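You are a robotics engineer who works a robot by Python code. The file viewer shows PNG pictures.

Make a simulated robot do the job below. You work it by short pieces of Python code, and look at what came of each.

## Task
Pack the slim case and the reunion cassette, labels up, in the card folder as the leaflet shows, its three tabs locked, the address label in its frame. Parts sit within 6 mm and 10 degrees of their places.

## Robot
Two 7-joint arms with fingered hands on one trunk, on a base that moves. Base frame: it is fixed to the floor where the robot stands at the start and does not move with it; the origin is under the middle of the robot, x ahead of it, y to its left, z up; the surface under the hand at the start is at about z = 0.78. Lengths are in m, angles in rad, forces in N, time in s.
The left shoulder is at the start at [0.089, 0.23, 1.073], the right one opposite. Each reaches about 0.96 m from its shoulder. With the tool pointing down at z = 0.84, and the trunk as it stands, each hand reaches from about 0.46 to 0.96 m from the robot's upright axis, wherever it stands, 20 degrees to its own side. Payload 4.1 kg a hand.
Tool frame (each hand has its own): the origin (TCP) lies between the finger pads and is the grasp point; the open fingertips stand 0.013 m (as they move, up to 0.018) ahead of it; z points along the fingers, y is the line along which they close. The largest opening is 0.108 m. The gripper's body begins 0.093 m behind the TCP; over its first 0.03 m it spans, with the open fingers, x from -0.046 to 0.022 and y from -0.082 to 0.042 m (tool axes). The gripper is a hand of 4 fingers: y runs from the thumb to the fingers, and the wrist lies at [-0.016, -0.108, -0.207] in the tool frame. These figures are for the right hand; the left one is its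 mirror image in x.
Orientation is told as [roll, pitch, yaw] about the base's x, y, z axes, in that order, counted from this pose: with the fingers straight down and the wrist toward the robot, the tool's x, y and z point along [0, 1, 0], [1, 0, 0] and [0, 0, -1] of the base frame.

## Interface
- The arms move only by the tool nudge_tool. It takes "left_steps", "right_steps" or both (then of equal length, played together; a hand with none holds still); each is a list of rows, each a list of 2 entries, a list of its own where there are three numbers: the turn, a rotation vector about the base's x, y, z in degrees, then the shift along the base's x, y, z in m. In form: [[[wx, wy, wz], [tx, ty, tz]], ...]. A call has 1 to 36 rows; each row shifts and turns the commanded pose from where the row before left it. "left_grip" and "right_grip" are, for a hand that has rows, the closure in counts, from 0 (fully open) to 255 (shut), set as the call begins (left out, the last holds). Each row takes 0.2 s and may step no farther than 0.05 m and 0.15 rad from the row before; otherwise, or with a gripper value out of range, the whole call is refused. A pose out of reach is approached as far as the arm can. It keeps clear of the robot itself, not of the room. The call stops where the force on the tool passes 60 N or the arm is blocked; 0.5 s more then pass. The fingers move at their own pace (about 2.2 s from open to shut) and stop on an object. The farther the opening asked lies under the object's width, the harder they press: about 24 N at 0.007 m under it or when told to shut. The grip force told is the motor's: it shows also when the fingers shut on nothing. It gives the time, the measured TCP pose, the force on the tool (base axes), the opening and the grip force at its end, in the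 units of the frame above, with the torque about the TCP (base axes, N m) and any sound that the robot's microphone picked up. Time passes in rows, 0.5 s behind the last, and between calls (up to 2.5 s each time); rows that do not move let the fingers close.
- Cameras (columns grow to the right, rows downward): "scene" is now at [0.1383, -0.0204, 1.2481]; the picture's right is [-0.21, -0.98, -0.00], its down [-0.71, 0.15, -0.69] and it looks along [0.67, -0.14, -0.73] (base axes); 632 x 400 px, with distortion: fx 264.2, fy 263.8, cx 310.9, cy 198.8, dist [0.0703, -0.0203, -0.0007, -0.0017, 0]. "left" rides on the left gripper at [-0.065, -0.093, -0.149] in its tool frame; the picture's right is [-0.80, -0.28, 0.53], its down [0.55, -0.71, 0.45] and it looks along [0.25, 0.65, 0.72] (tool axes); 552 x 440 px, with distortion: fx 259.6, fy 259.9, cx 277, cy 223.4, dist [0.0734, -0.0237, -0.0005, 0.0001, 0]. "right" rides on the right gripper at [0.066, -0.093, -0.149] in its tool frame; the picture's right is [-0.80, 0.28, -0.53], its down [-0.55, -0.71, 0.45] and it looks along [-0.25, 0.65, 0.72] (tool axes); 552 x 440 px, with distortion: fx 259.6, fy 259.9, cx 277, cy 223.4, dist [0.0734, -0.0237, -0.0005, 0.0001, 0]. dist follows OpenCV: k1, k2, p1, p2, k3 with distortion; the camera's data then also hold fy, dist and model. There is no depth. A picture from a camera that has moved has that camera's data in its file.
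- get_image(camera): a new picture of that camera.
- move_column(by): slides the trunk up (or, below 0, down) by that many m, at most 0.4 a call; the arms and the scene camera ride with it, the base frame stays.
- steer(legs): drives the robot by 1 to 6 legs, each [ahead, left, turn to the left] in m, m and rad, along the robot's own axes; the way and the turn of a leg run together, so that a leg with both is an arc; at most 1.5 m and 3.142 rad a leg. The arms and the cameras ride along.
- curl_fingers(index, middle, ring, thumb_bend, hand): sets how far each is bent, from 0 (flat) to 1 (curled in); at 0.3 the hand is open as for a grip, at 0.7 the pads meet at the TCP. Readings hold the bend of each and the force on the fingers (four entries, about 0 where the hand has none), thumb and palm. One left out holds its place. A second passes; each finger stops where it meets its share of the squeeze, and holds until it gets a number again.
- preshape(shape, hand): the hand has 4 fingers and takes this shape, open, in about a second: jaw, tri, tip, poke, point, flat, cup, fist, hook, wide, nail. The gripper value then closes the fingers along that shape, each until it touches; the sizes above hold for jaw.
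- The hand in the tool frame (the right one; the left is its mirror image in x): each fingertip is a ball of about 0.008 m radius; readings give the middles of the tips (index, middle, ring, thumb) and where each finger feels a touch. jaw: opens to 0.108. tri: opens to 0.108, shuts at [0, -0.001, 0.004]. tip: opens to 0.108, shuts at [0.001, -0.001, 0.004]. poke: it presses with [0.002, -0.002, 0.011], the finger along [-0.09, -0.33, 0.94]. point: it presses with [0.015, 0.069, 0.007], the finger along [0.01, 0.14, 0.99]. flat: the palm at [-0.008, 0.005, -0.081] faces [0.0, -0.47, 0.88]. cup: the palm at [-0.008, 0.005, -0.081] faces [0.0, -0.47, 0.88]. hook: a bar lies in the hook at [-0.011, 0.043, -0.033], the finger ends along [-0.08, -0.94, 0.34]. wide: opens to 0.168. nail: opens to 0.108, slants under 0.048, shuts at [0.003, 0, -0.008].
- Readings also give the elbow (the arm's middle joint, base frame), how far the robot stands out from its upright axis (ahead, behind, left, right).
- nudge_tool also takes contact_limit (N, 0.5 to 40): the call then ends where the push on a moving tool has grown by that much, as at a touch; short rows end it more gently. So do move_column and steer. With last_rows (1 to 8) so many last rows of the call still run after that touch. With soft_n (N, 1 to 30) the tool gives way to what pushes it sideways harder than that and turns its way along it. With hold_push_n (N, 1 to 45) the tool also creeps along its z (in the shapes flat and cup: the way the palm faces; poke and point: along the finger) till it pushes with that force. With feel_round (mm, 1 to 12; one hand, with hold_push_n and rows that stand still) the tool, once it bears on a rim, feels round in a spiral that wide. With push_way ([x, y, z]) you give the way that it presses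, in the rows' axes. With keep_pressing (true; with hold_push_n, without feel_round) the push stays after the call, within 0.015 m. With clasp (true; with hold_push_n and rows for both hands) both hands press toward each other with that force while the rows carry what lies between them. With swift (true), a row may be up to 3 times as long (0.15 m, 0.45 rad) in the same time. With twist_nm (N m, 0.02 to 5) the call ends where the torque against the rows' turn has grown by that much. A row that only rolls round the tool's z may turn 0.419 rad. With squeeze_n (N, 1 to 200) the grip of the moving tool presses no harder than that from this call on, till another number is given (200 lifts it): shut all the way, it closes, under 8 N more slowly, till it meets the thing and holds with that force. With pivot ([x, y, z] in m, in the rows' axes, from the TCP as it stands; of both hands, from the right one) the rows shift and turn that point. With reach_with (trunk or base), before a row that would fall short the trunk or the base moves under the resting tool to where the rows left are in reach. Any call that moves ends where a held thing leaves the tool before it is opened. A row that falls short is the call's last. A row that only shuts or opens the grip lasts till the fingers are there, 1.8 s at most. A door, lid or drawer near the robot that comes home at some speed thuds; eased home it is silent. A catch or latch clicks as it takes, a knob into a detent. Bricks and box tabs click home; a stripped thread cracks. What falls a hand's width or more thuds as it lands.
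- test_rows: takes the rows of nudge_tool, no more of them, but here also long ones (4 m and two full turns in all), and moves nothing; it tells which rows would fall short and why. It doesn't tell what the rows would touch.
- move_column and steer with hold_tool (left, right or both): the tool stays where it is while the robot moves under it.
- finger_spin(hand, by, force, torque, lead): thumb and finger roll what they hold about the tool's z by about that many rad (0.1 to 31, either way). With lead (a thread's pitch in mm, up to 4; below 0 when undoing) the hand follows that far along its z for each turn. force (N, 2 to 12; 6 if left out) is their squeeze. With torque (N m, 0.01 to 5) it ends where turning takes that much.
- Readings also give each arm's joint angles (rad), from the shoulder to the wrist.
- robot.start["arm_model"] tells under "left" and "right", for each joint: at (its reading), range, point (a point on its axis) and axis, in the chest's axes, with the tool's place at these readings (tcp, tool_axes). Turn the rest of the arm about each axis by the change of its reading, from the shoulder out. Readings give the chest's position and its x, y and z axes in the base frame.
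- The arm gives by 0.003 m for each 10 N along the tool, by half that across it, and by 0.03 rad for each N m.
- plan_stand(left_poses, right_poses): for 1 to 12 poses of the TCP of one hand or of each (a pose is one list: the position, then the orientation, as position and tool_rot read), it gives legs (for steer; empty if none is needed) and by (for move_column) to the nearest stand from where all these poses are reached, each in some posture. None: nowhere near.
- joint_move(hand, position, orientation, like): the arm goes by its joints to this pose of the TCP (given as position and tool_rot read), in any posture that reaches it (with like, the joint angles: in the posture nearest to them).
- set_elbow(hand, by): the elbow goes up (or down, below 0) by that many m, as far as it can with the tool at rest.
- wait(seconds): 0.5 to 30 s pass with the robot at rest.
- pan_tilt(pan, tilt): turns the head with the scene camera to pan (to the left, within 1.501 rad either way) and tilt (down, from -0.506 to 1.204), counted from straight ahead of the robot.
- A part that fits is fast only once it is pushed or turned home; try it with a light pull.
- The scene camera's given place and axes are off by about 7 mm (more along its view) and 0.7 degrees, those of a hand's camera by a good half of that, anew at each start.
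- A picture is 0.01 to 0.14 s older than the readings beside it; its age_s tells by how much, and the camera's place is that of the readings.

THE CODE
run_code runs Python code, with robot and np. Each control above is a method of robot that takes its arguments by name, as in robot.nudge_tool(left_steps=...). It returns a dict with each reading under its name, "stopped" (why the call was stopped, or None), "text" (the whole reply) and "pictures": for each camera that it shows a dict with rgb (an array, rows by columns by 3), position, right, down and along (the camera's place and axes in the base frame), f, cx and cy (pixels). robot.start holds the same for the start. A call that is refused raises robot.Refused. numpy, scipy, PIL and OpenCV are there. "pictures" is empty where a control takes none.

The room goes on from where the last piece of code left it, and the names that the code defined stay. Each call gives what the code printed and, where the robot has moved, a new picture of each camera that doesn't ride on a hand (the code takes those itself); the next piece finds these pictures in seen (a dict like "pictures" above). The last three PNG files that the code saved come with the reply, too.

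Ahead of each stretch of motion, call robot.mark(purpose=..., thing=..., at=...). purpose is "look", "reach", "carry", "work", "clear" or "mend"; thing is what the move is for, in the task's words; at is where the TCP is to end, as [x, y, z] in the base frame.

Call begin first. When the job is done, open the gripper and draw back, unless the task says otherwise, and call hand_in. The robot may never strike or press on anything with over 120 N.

Request:
begin()

```text
The code runs in /workdir/runs/start0.
t: 0.0
left_position: [0.6713, -0.0469, 1.0509]
left_tool_rot: [0.002, 0.002, 0.002]
left_contact_force: [-0.3, 0.8, -0.1]
left_moment: [0.02, 0.01, -0.01]
left_grip_width: 0.1075
left_finger_force: 0.1
left_shape: jaw
left_bend: [0.3, 0.3, 0.3, 0.3]
left_finger forces: [0.0, 0.0, 0.1, 0.0, 0.1, 0.0]
left_fingertips: [[-0.0097, 0.0612, 0.0044], [0.0099, 0.0611, 0.0039], [0.0278, 0.0619, 0.0002], [0.0068, -0.0613, 0.0022]]
left_joint angles: [2.039, 0.637, -1.524, 1.29, -1.607, 1.307, -2.023]
left_elbow: [0.4236, 0.2693, 1.2655]
right_position: [0.4644, -0.4712, 1.0146]
right_tool_rot: [0.001, 0.001, 0.001]
right_contact_force: [-0.4, 0.0, -0.5]
right_moment: [0.0, 0.02, 0.0]
right_grip_width: 0.1076
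right_finger_force: 0.1
right_shape: jaw
right_bend: [0.3, 0.3, 0.3, 0.3]
right_finger forces: [0.0, 0.0, 0.0, 0.1, 0.0, 0.0]
right_fingertips: [[0.0088, 0.0615, 0.0046], [-0.0097, 0.0616, 0.005], [-0.0267, 0.0619, -0.0005], [-0.0072, -0.0603, 0.0018]]
right_joint angles: [0.045, 1.485, 0.567, 2.302, 1.485, -1.593, 0.693]
right_elbow: [0.1014, -0.6255, 1.0287]
trunk travel left (down, up): [-0.55, 0.39]
robot x, y, heading: [-0.0035, -0.0004, 0.003]
stands out: [0.755, 0.289, 0.347, 0.699]
chest position: [0.0041, -0.0016, 1.0444]
chest axes: [[1.0, 0.0, -0.0035], [0.0, 1.0, 0.002], [0.0035, -0.002, 1.0]]
head pan, tilt: [-0.209, 0.808]
at 0 s; pictures: scene
```

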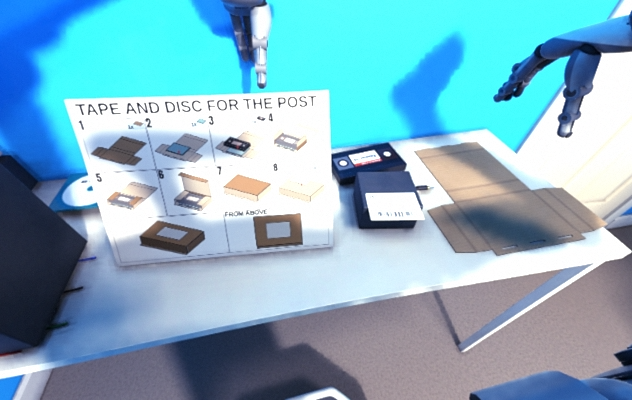

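```python
from PIL import Image
import cv2, json
print(robot.start.keys())
for k,v in robot.start.items():
    if k not in('pictures','text'): print(k, v)
def save(p,name,scale=1,crop=None):
    im=p['rgb'] if isinstance(p,dict) else p
    if crop: im=im[crop[1]:crop[3],crop[0]:crop[2]]
    im=Image.fromarray(np.asarray(im).astype(np.uint8))
    if scale!=1: im=im.resize((int(im.width*scale),int(im.height*scale)),Image.LANCZOS)
    im.save(name)
r=robot.get_image(camera='scene')
print(r.keys()); 
S0=r['pictures']['scene']; print({k:v for k,v in S0.items() if k!='rgb'})
L0=robot.get_image(camera='left')['pictures']['left']
R0=robot.get_image(camera='right')['pictures']['right']
save(S0,'s.png',4,(50,80,350,280))
save(L0,'l.png',2); save(R0,'r.png',2)
```

```text
dict_keys(['stopped', 'text', 't', 'left_position', 'left_tool_rot', 'left_contact_force', 'left_moment', 'left_grip_width', 'left_finger_force', 'left_shape', 'left_bend', 'left_finger forces', 'left_fingertips', 'left_joint angles', 'left_elbow', 'right_position', 'right_tool_rot', 'right_contact_force', 'right_moment', 'right_grip_width', 'right_finger_force', 'right_shape', 'right_bend', 'right_finger forces', 'right_fingertips', 'right_joint angles', 'right_elbow', 'trunk travel left (down, up)', 'robot x, y, heading', 'stands out', 'chest position', 'chest axes', 'head pan, tilt', 'pictures', 'arm_model'])
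stopped None
t 0.0
left_position [0.6713, -0.0469, 1.0509]
left_tool_rot [0.002, 0.002, 0.002]
left_contact_force [-0.3, 0.8, -0.1]
left_moment [0.02, 0.01, -0.01]
left_grip_width 0.1075
left_finger_force 0.1
left_shape jaw
left_bend [0.3, 0.3, 0.3, 0.3]
left_finger forces [0.0, 0.0, 0.1, 0.0, 0.1, 0.0]
left_fingertips [[-0.0097, 0.0612, 0.0044], [0.0099, 0.0611, 0.0039], [0.0278, 0.0619, 0.0002], [0.0068, -0.0613, 0.0022]]
left_joint angles [2.039, 0.637, -1.524, 1.29, -1.607, 1.307, -2.023]
left_elbow [0.4236, 0.2693, 1.2655]
right_position [0.4644, -0.4712, 1.0146]
right_tool_rot [0.001, 0.001, 0.001]
right_contact_force [-0.4, 0.0, -0.5]
right_moment [0.0, 0.02, 0.0]
right_grip_width 0.1076
right_finger_force 0.1
right_shape jaw
right_bend [0.3, 0.3, 0.3, 0.3]
right_finger forces [0.0, 0.0, 0.0, 0.1, 0.0, 0.0]
right_fingertips [[0.0088, 0.0615, 0.0046], [-0.0097, 0.0616, 0.005], [-0.0267, 0.0619, -0.0005], [-0.0072, -0.0603, 0.0018]]
right_joint angles [0.045, 1.485, 0.567, 2.302, 1.485, -1.593, 0.693]
right_elbow [0.1014, -0.6255, 1.0287]
trunk travel left (down, up) [-0.55, 0.39]
robot x, y, heading [-0.0035, -0.0004, 0.003]
stands out [0.755, 0.289, 0.347, 0.699]
chest position [0.0041, -0.0016, 1.0444]
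chest axes [[1.0, 0.0, -0.0035], [0.0, 1.0, 0.002], [0.0035, -0.002, 1.0]]
head pan, tilt [-0.209, 0.808]
arm_model {'left': {'at': [2.03889, 0.6367, -1.52332, 1.2905, -1.60762, 1.30638, -2.02371], 'range': [[-1.15192, 2.96706], [-0.40143, 2.56563], [-2.56563, 2.56563], [0.03491, 2.51327], [-2.86234, 2.86234], [-2.00713, 2.00713], [-3.00197, 3.00197]], 'point': [[0.0664, 0.1678, 0.0002], [0.0857, 0.2321, 0.0303], [0.1822, 0.254, 0.0885], [0.4161, 0.2749, 0.2215], [0.4915, 0.1974, 0.2431], [0.5561, -0.0259, 0.219], [0.5895, -0.026, 0.1753]], 'axis': [[0.001, -0.9559, -0.2936], [-0.4542, -0.262, 0.8515], [-0.8405, -0.1907, -0.5071], [0.4677, 0.2168, -0.8569], [-0.4952, 0.8673, -0.0509], [0.7144, 0.4399, 0.5442], [-0.6066, 0.0015, 0.795]], 'slides': [False, False, False, False, False, False, False], 'tcp': [0.6656, -0.0426, 0.0127], 'tool_axes': [[-0.0011, 1.0, -0.0028], [1.0, 0.0011, 0.006], [0.006, -0.0028, -1.0]]}, 'right': {'at': [0.04555, 1.48545, 0.56741, 2.30209, 1.4858, -1.59418, 0.69359], 'range': [[-1.15192, 2.96706], [-0.40143, 2.56563], [-2.56563, 2.56563], [0.03491, 2.51327], [-2.86234, 2.86234], [-2.00713, 2.00713], [-3.00197, 3.00197]], 'point': [[0.0664, -0.1636, 0.0009], [0.0673, -0.2371, 0.001], [0.0693, -0.3516, -0.0085], [0.0998, -0.6197, -0.0125], [0.1805, -0.5761, 0.0487], [0.3476, -0.4824, 0.1825], [0.381, -0.4825, 0.1388]], 'axis': [[-0.001, -0.9547, 0.2974], [-0.9988, -0.0136, -0.047], [0.0174, -0.9964, -0.0827], [-0.5754, -0.0777, 0.8142], [0.597, 0.6405, 0.483], [0.5081, -0.7679, 0.3902], [0.6066, -0.0025, -0.795]], 'slides': [False, False, False, False, False, False, False], 'tcp': [0.4571, -0.4669, -0.0238], 'tool_axes': [[0.0002, 1.0, -0.0031], [1.0, -0.0002, 0.006], [0.006, -0.0031, -1.0]]}}
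dict_keys(['stopped', 'text', 'taken', 'pictures'])
{'position': array([ 0.1383, -0.0204,  1.2481]), 'right': array([-0.2085, -0.978 , -0.0012]), 'down': array([-0.7099,  0.1522, -0.6877]), 'along': array([ 0.6728, -0.1425, -0.726 ]), 'f': 264.2, 'cx': 310.9, 'cy': 198.8, 'fy': 263.8, 'dist': array([ 0.0703, -0.0203, -0.0007, -0.0017,  0.    ]), 'model': 'radial', 'age_s': 0.095}
at 0 s; pictures: s.png, l.png, r.png
```

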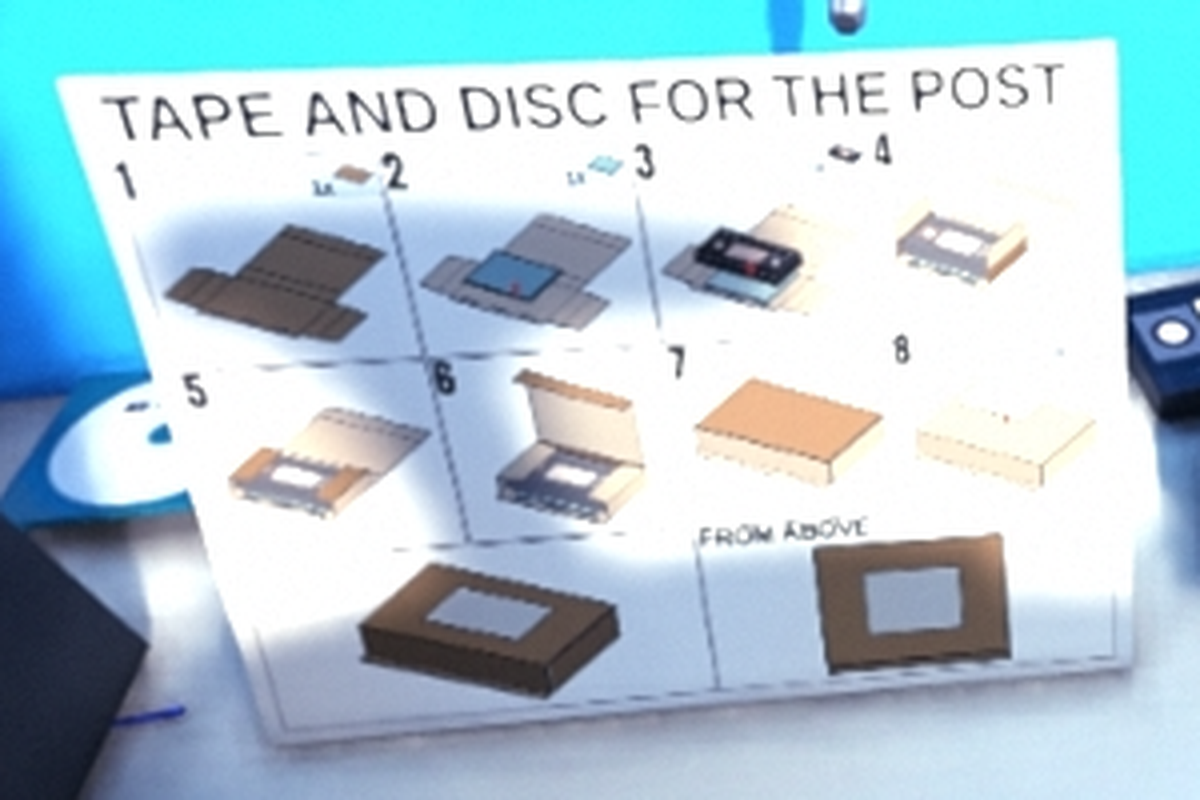

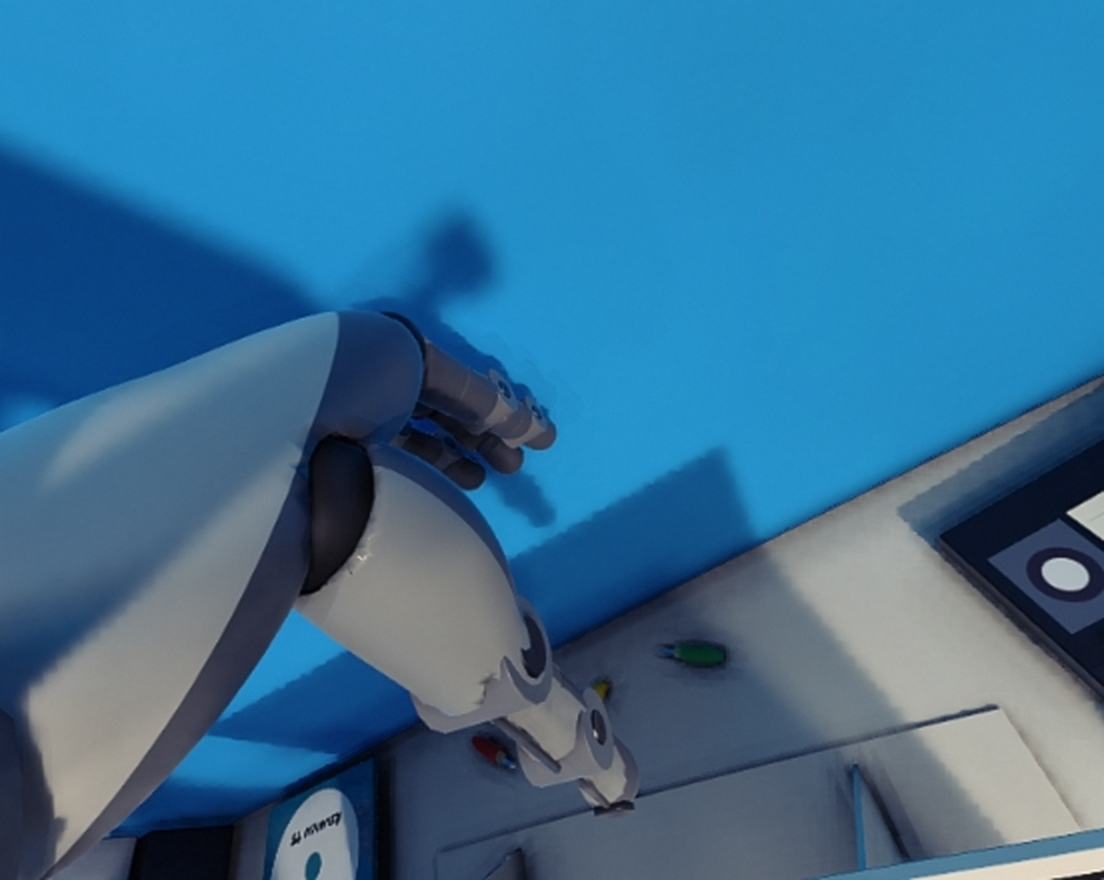

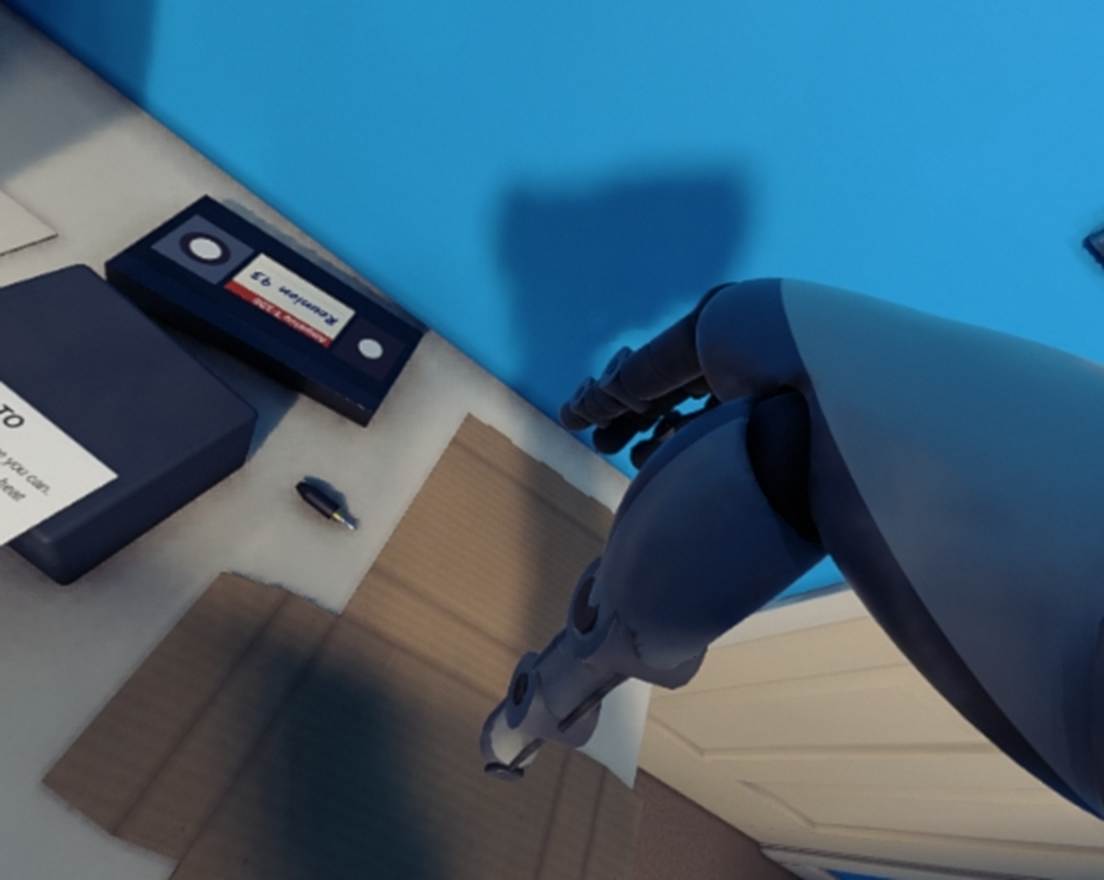

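```python
def avg(cam,n=8):
    ps=[robot.get_image(camera=cam)['pictures'][cam] for i in range(n)]
    p=dict(ps[-1]); p['rgb']=np.mean([q['rgb'].astype(float) for q in ps],0)
    return p
S0=avg('scene')
save(S0,'s1.png',4,(320,110,632,290))
save(S0,'s2.png',5,(0,130,200,370))
save(S0,'s3.png',2)
```

```text
at 0 s; pictures: s1.png, s2.png, s3.png
```

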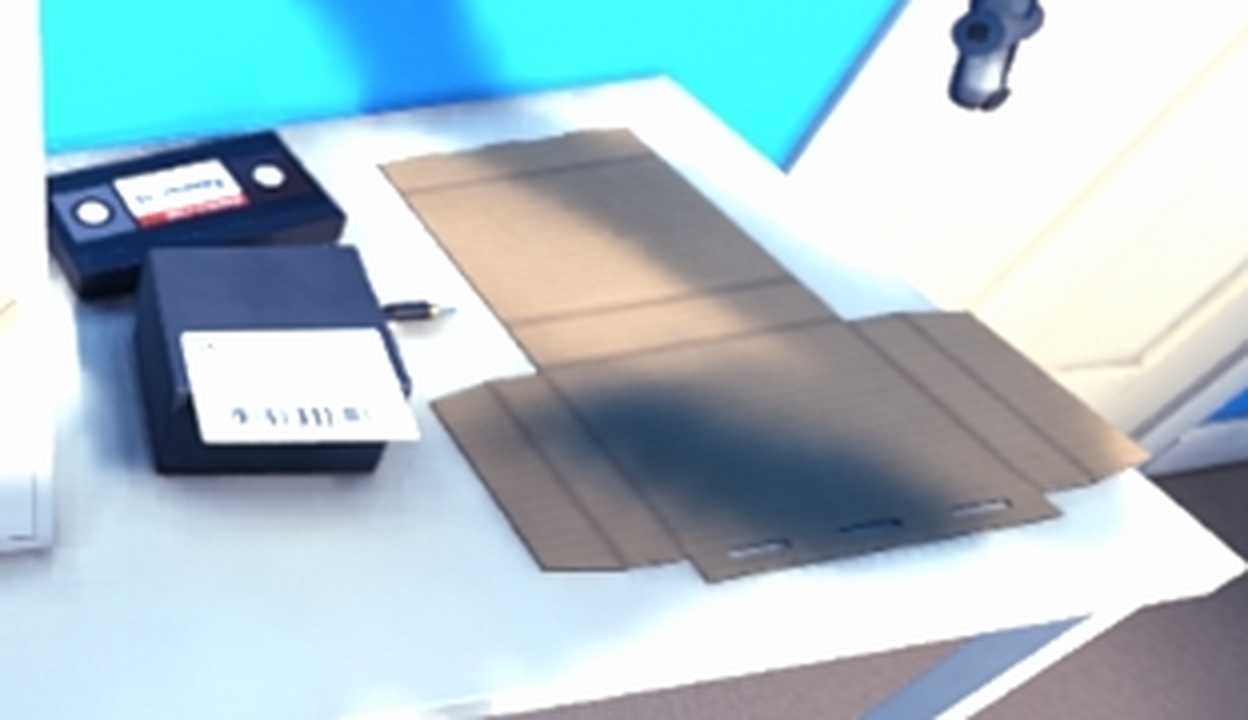

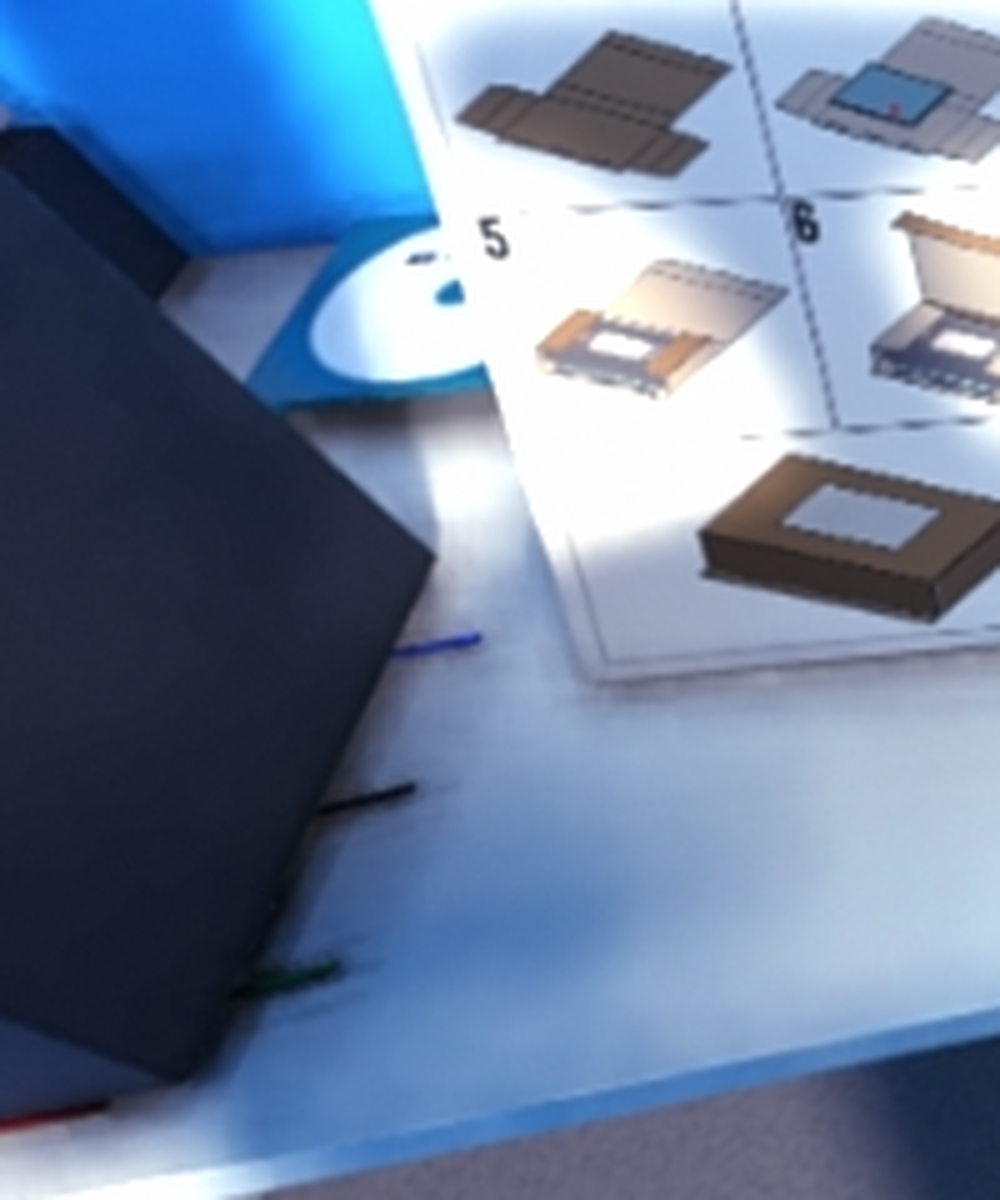

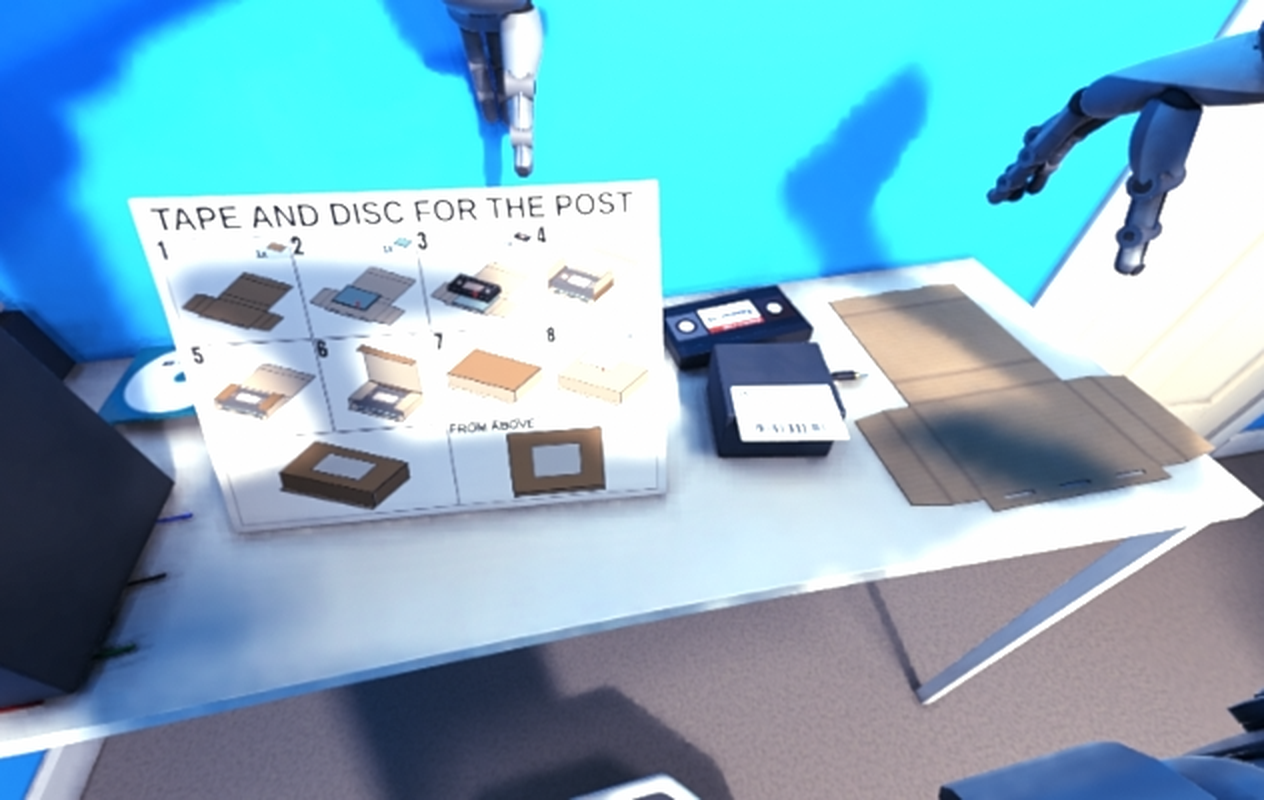

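```python
from scipy.spatial.transform import Rotation as Rot
from PIL import ImageDraw
def K(p): return np.array([[p['f'],0,p['cx']],[0,p.get('fy',p['f']),p['cy']],[0,0,1.]])
def RC(p):
    M=np.array([p['right'],p['down'],p['along']],float)
    u,s,vt=np.linalg.svd(M); return u@vt
def ray(p,uv):
    uv=np.asarray(uv,float).reshape(-1,1,2)
    n=cv2.undistortPointsIter(uv,K(p),np.array(p['dist'],float),None,None,(cv2.TERM_CRITERIA_COUNT|cv2.TERM_CRITERIA_EPS,50,1e-9)).reshape(-1,2)
    d=np.c_[n,np.ones(len(n))]@RC(p)
    return d/np.linalg.norm(d,axis=1,keepdims=True)
def bp(p,uv,z):
    d=ray(p,uv); o=np.array(p['position'],float)
    return o+d*((z-o[2])/d[:,2])[:,None]
def proj(p,X):
    X=np.asarray(X,float).reshape(-1,3)
    c=(X-np.array(p['position']))@RC(p).T
    x=c[:,0]/c[:,2]; y=c[:,1]/c[:,2]
    k1,k2,p1,p2,k3=p['dist']; r2=x*x+y*y
    r2c=np.minimum(r2,2.9)
    f=1+k1*r2c+k2*r2c*r2c
    xd=x*f+2*p1*x*y+p2*(r2+2*x*x); yd=y*f+p1*(r2+2*y*y)+2*p2*x*y
    uv=np.c_[p['f']*xd+p['cx'],p.get('fy',p['f'])*yd+p['cy']]
    uv[c[:,2]<=0]=-1e4
    return uv
def tri(obs):
    A=np.zeros((3,3)); b=np.zeros(3)
    for p,uv in obs:
        d=ray(p,uv)[0]; M=np.eye(3)-np.outer(d,d); A+=M; b+=M@np.array(p['position'])
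    X=np.linalg.solve(A,b)
    return X,[np.round(proj(p,X)[0]-uv,1) for p,uv in obs]
def ortho(p,z,xr,yr,res=0.001,name=None,grid=0.05,gain=1.0,gamma=1.0):
    xs=np.arange(xr[1],xr[0],-res); ys=np.arange(yr[1],yr[0],-res)
    Y,X=np.meshgrid(ys,xs)
    uv=proj(p,np.c_[X.ravel(),Y.ravel(),np.full(X.size,z)]).astype(np.float32)
    im=cv2.remap(p['rgb'].astype(np.float32),uv[:,0].reshape(X.shape),uv[:,1].reshape(X.shape),cv2.INTER_CUBIC)
    im=255*np.clip(im*gain/255,0,1)**gamma
    I=Image.fromarray(np.clip(im,0,255).astype(np.uint8))
    if grid:
        d=ImageDraw.Draw(I)
        for x in np.arange(np.ceil(xr[0]/grid)*grid,xr[1],grid):
            v=(xr[1]-x)/res; d.line([(0,v),(14,v)],fill=(255,0,0)); d.text((16,v-5),'%.2f'%x,fill=(255,0,0))
            for y in np.arange(np.ceil(yr[0]/grid)*grid,yr[1],grid):
                u=(yr[1]-y)/res; d.line([(u-3,v),(u+3,v)],fill=(255,0,0)); d.line([(u,v-3),(u,v+3)],fill=(255,0,0))
        for y in np.arange(np.ceil(yr[0]/grid)*grid,yr[1],grid):
            u=(yr[1]-y)/res; d.line([(u,0),(u,14)],fill=(255,0,0)); d.text((u-12,16),'%.2f'%y,fill=(255,0,0))
    if name: I.save(name)
    return I
R0=avg('right'); L0=avg('left')
ortho(S0,0.78,(0.2,0.9),(-0.9,0.6),0.001,'o1.png')
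ortho(R0,0.78,(0.3,0.85),(-0.8,-0.1),0.0007,'o2.png',gain=1.4)
ortho(L0,0.78,(0.5,0.9),(-0.4,0.6),0.0008,'o3.png',gain=1.4)
```

```text
at 0 s; pictures: o1.png, o2.png, o3.png
```

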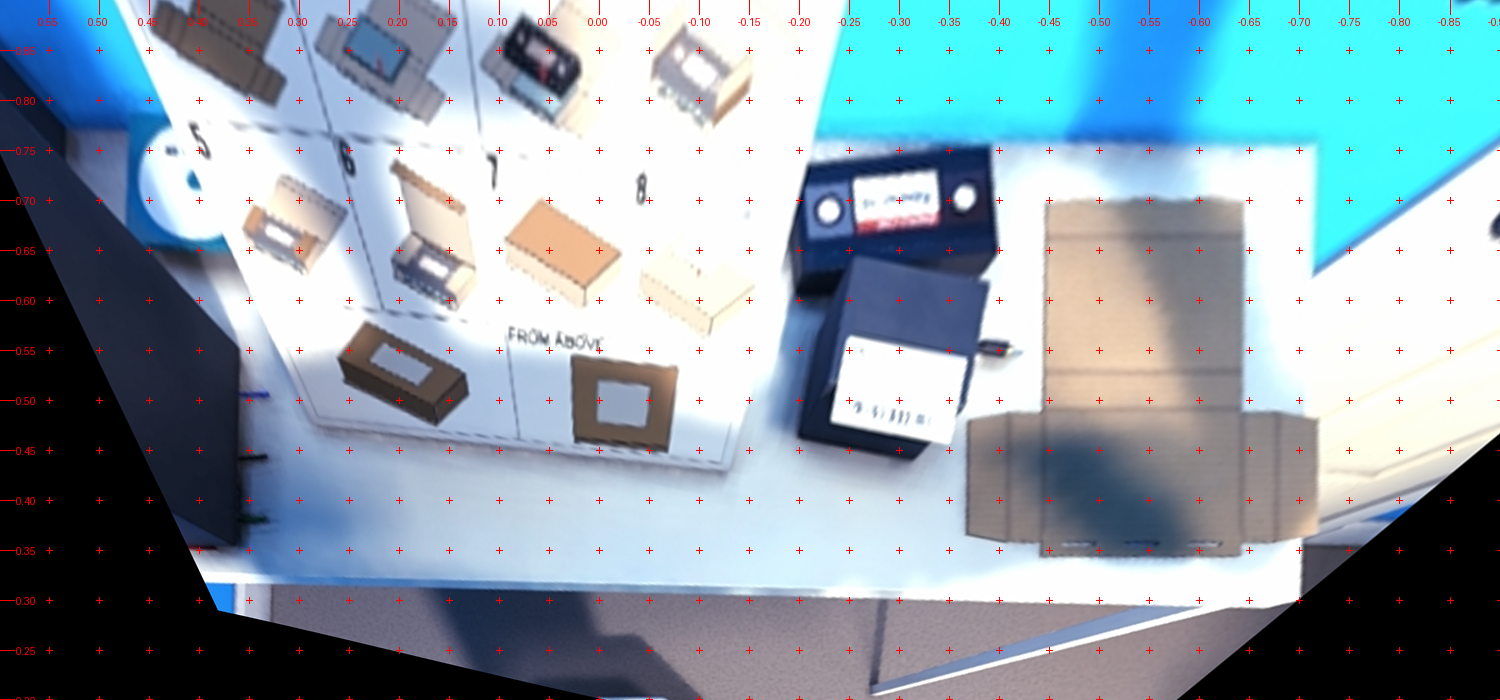

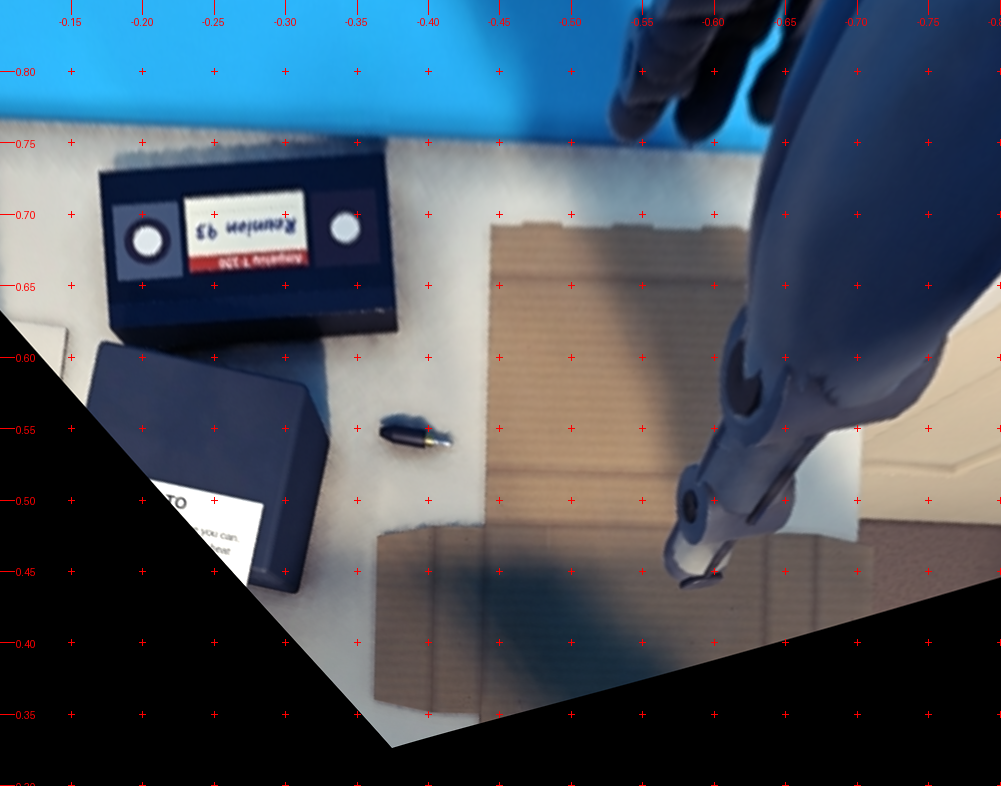

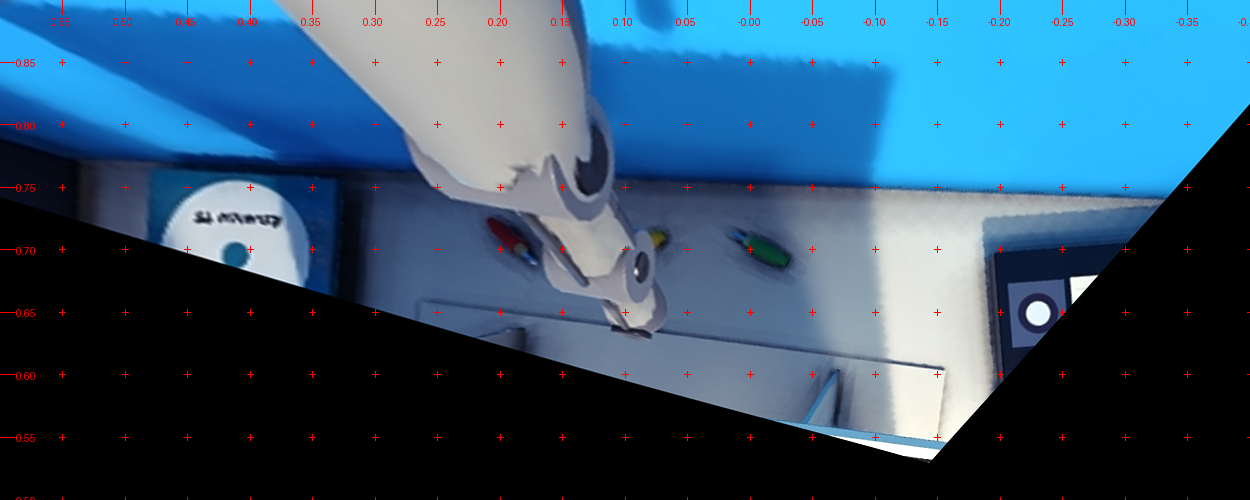

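```python
robot.mark(purpose='look',thing='slim case',at=[0.6713,-0.0469,1.0509])
r=robot.pan_tilt(pan=0.5,tilt=0.7)
print(r['text'])
S1=avg('scene')
save(S1,'s3.png',2)
```

```text
t: 1.5
left_position: [0.6711, -0.0467, 1.0508]
left_tool_rot: [0.002, 0.002, 0.002]
left_contact_force: [-1.1, 0.5, 0.7]
left_moment: [0.0, -0.01, 0.03]
left_grip_width: 0.1075
left_finger_force: 0.0
left_shape: jaw
left_bend: [0.3, 0.3, 0.3, 0.3]
left_finger forces: [0.0, 0.1, 0.0, 0.0, 0.0, 0.0]
left_fingertips: [[-0.0097, 0.0612, 0.0044], [0.0099, 0.0611, 0.0039], [0.0278, 0.0619, 0.0002], [0.0068, -0.0613, 0.0022]]
left_joint angles: [2.039, 0.637, -1.524, 1.29, -1.607, 1.307, -2.025]
left_elbow: [0.4236, 0.2693, 1.2655]
right_position: [0.4649, -0.4711, 1.0143]
right_tool_rot: [0.001, 0.001, 0.001]
right_contact_force: [-0.7, -0.4, -0.8]
right_moment: [0.0, 0.02, 0.02]
right_grip_width: 0.1076
right_finger_force: 0.0
right_shape: jaw
right_bend: [0.3, 0.3, 0.3, 0.3]
right_finger forces: [0.0, 0.0, 0.1, 0.0, 0.0, 0.0]
right_fingertips: [[0.0088, 0.0615, 0.0046], [-0.0097, 0.0616, 0.005], [-0.0267, 0.0619, -0.0005], [-0.0072, -0.0603, 0.0018]]
right_joint angles: [0.047, 1.487, 0.564, 2.3, 1.487, -1.592, 0.695]
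right_elbow: [0.1046, -0.6196, 1.031]
trunk travel left (down, up): [-0.55, 0.39]
robot x, y, heading: [-0.0035, -0.0004, 0.003]
stands out: [0.755, 0.289, 0.346, 0.698]
chest position: [0.0041, -0.0016, 1.0444]
chest axes: [[1.0, 0.0, -0.0035], [0.0, 1.0, 0.002], [0.0035, -0.002, 1.0]]
head pan, tilt: [0.501, 0.7]
at 1 s; pictures: scene, s3.png
```

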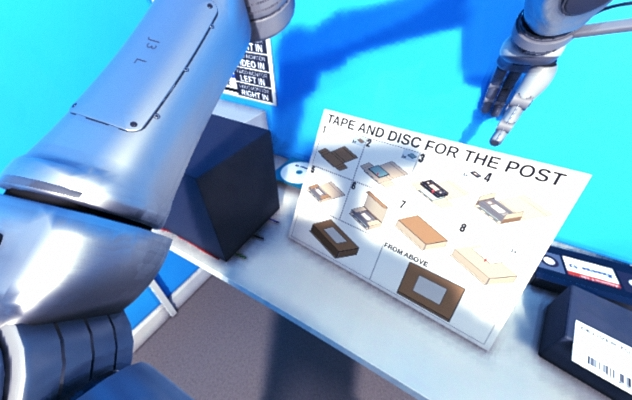

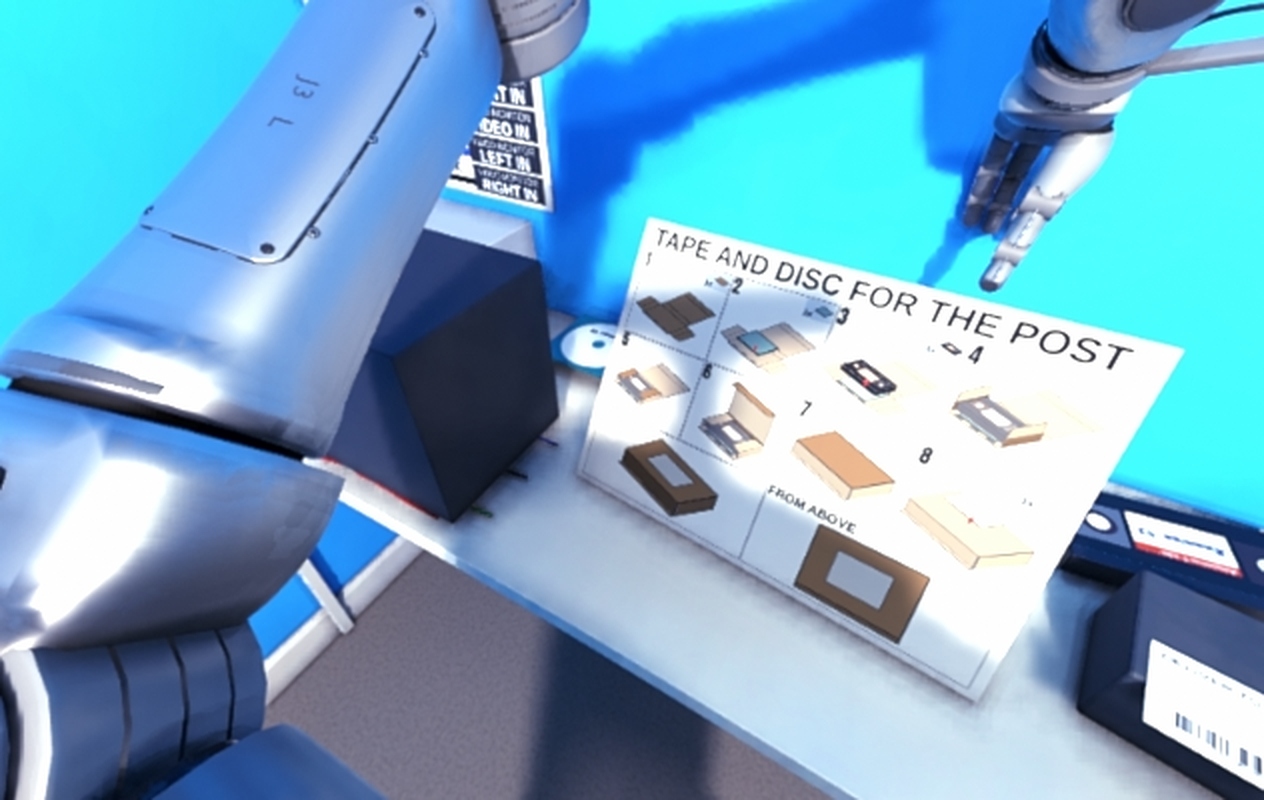

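```python
print({k:v for k,v in S1.items() if k!='rgb'})
def h2(*a,s=2): return (np.array(a,float)+0.5)/s-0.5
c0=[h2(128,199),h2(658,180),h2(666,493),h2(238,533)]
c1=[h2(649,217),h2(1186,348),h2(974,703),h2(578,475)]
for a,b in zip(c0,c1): print(tri([(S0,a),(S1,b)]))
print(bp(S0,c0[2:],0.785), bp(S1,c1[2:],0.785))
def rect(p,c,W=1400,H=1000):
    n=ray(p,c)@RC(p).T; n=n[:,:2]/n[:,2:]
    Hm=cv2.getPerspectiveTransform(np.float32([[0,0],[W,0],[W,H],[0,H]]),n.astype(np.float32))
    U,V=np.meshgrid(np.arange(W),np.arange(H)); q=np.c_[U.ravel(),V.ravel(),np.ones(U.size)]@Hm.T
    q=q/q[:,2:]; uv=proj(p,q@RC(p)+p['position']).astype(np.float32)
    return cv2.remap(p['rgb'].astype(np.float32),uv[:,0].reshape(H,W),uv[:,1].reshape(H,W),cv2.INTER_CUBIC)
a=rect(S0,c0); b=rect(S1,c1)
g=lambda x:255*np.clip(x/255,0,1)**2.0
save(g(a),'a.png'); save(g(b),'b.png')
```

```text
{'position': array([0.1344, 0.0413, 1.258 ]), 'right': array([ 0.4798, -0.8773, -0.0034]), 'down': array([-0.5672, -0.3072, -0.7641]), 'along': array([ 0.6694,  0.3686, -0.6451]), 'f': 264.2, 'cx': 310.9, 'cy': 198.8, 'fy': 263.8, 'dist': array([ 0.0703, -0.0203, -0.0007, -0.0017,  0.    ]), 'model': 'radial', 'age_s': 0.103}
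(array([0.67887474, 0.30539128, 1.01853764]), [array([-0.7, -1.6]), array([-0.3,  1.2])])
(array([ 0.60932211, -0.15451586,  1.02870026]), [array([ 0. , -0.9]), array([-0.7,  1. ])])
(array([ 0.46403973, -0.14134044,  0.72363556]), [array([0. , 0.1]), array([ 0. , -0.1])])
(array([0.51825176, 0.32147639, 0.72334551]), [array([-0.1, -1.1]), array([-0.3,  0.8])])
[[ 0.4261874  -0.12722618  0.785     ]
 [ 0.47111699  0.28046448  0.785     ]] [[ 0.42592459 -0.12031718  0.785     ]
 [ 0.47649244  0.28986338  0.785     ]]
at 1 s; pictures: a.png, b.png
```

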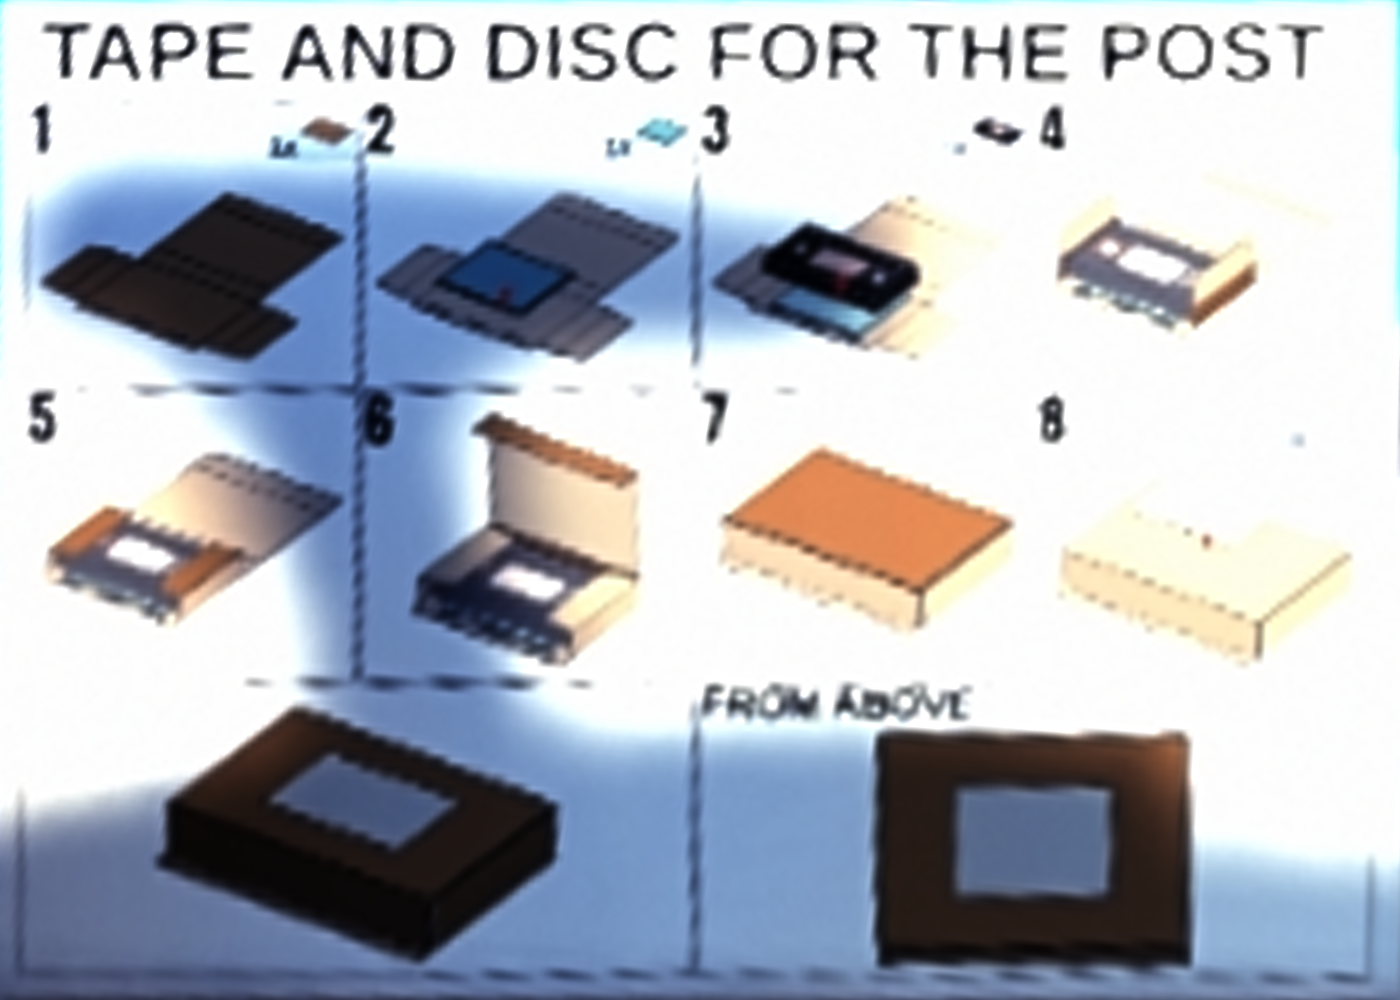

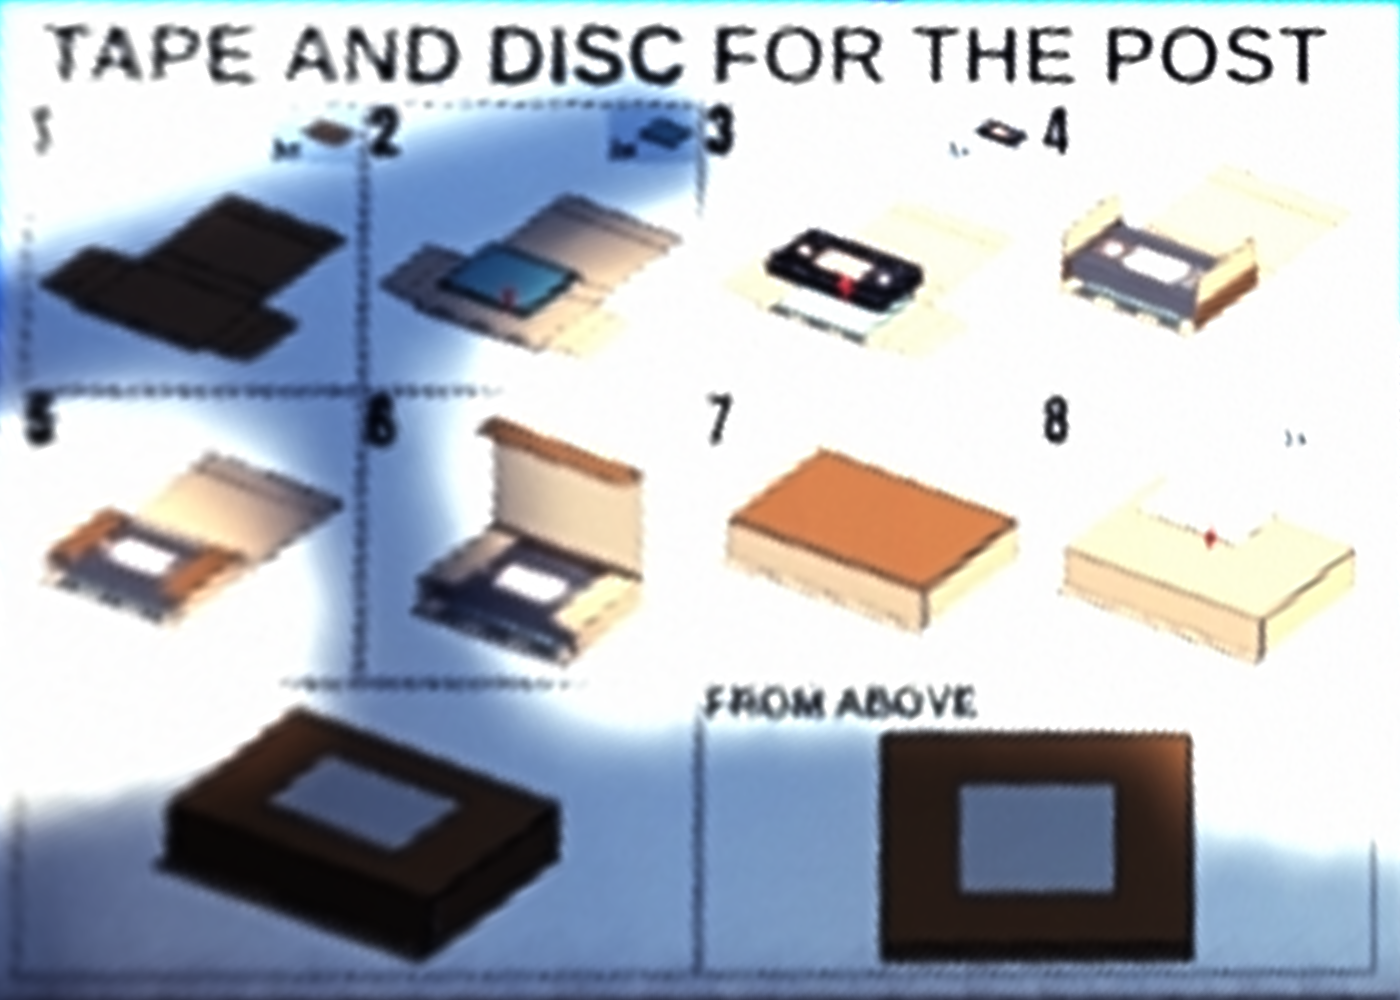

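```python
def zoom(p,name,crop,scale,gain=1.0,gamma=1.0,ticks=10):
    im=p['rgb'][crop[1]:crop[3],crop[0]:crop[2]].astype(np.float32)
    im=255*np.clip(im*gain/255,0,1)**gamma
    im=cv2.resize(im,None,fx=scale,fy=scale,interpolation=cv2.INTER_CUBIC)
    I=Image.fromarray(np.clip(im,0,255).astype(np.uint8)); d=ImageDraw.Draw(I)
    if ticks:
        for u in range(-(-crop[0]//ticks)*ticks,crop[2],ticks):
            x=(u-crop[0]+0.5)*scale; d.line([(x,0),(x,8)],fill=(255,0,0)); d.text((x-8,9),str(u),fill=(255,0,0))
        for v in range(-(-crop[1]//ticks)*ticks,crop[3],ticks):
            y=(v-crop[1]+0.5)*scale; d.line([(0,y),(8,y)],fill=(255,0,0)); d.text((10,y-5),str(v),fill=(255,0,0))
    I.save(name); return I
zoom(L0,'a.png',(50,360,240,440),7,gain=1.5,gamma=0.7)
zoom(S0,'b.png',(20,155,120,235),11)
zoom(S1,'c.png',(250,135,330,215),11)
```

```text
at 1 s; pictures: a.png, b.png, c.png
```

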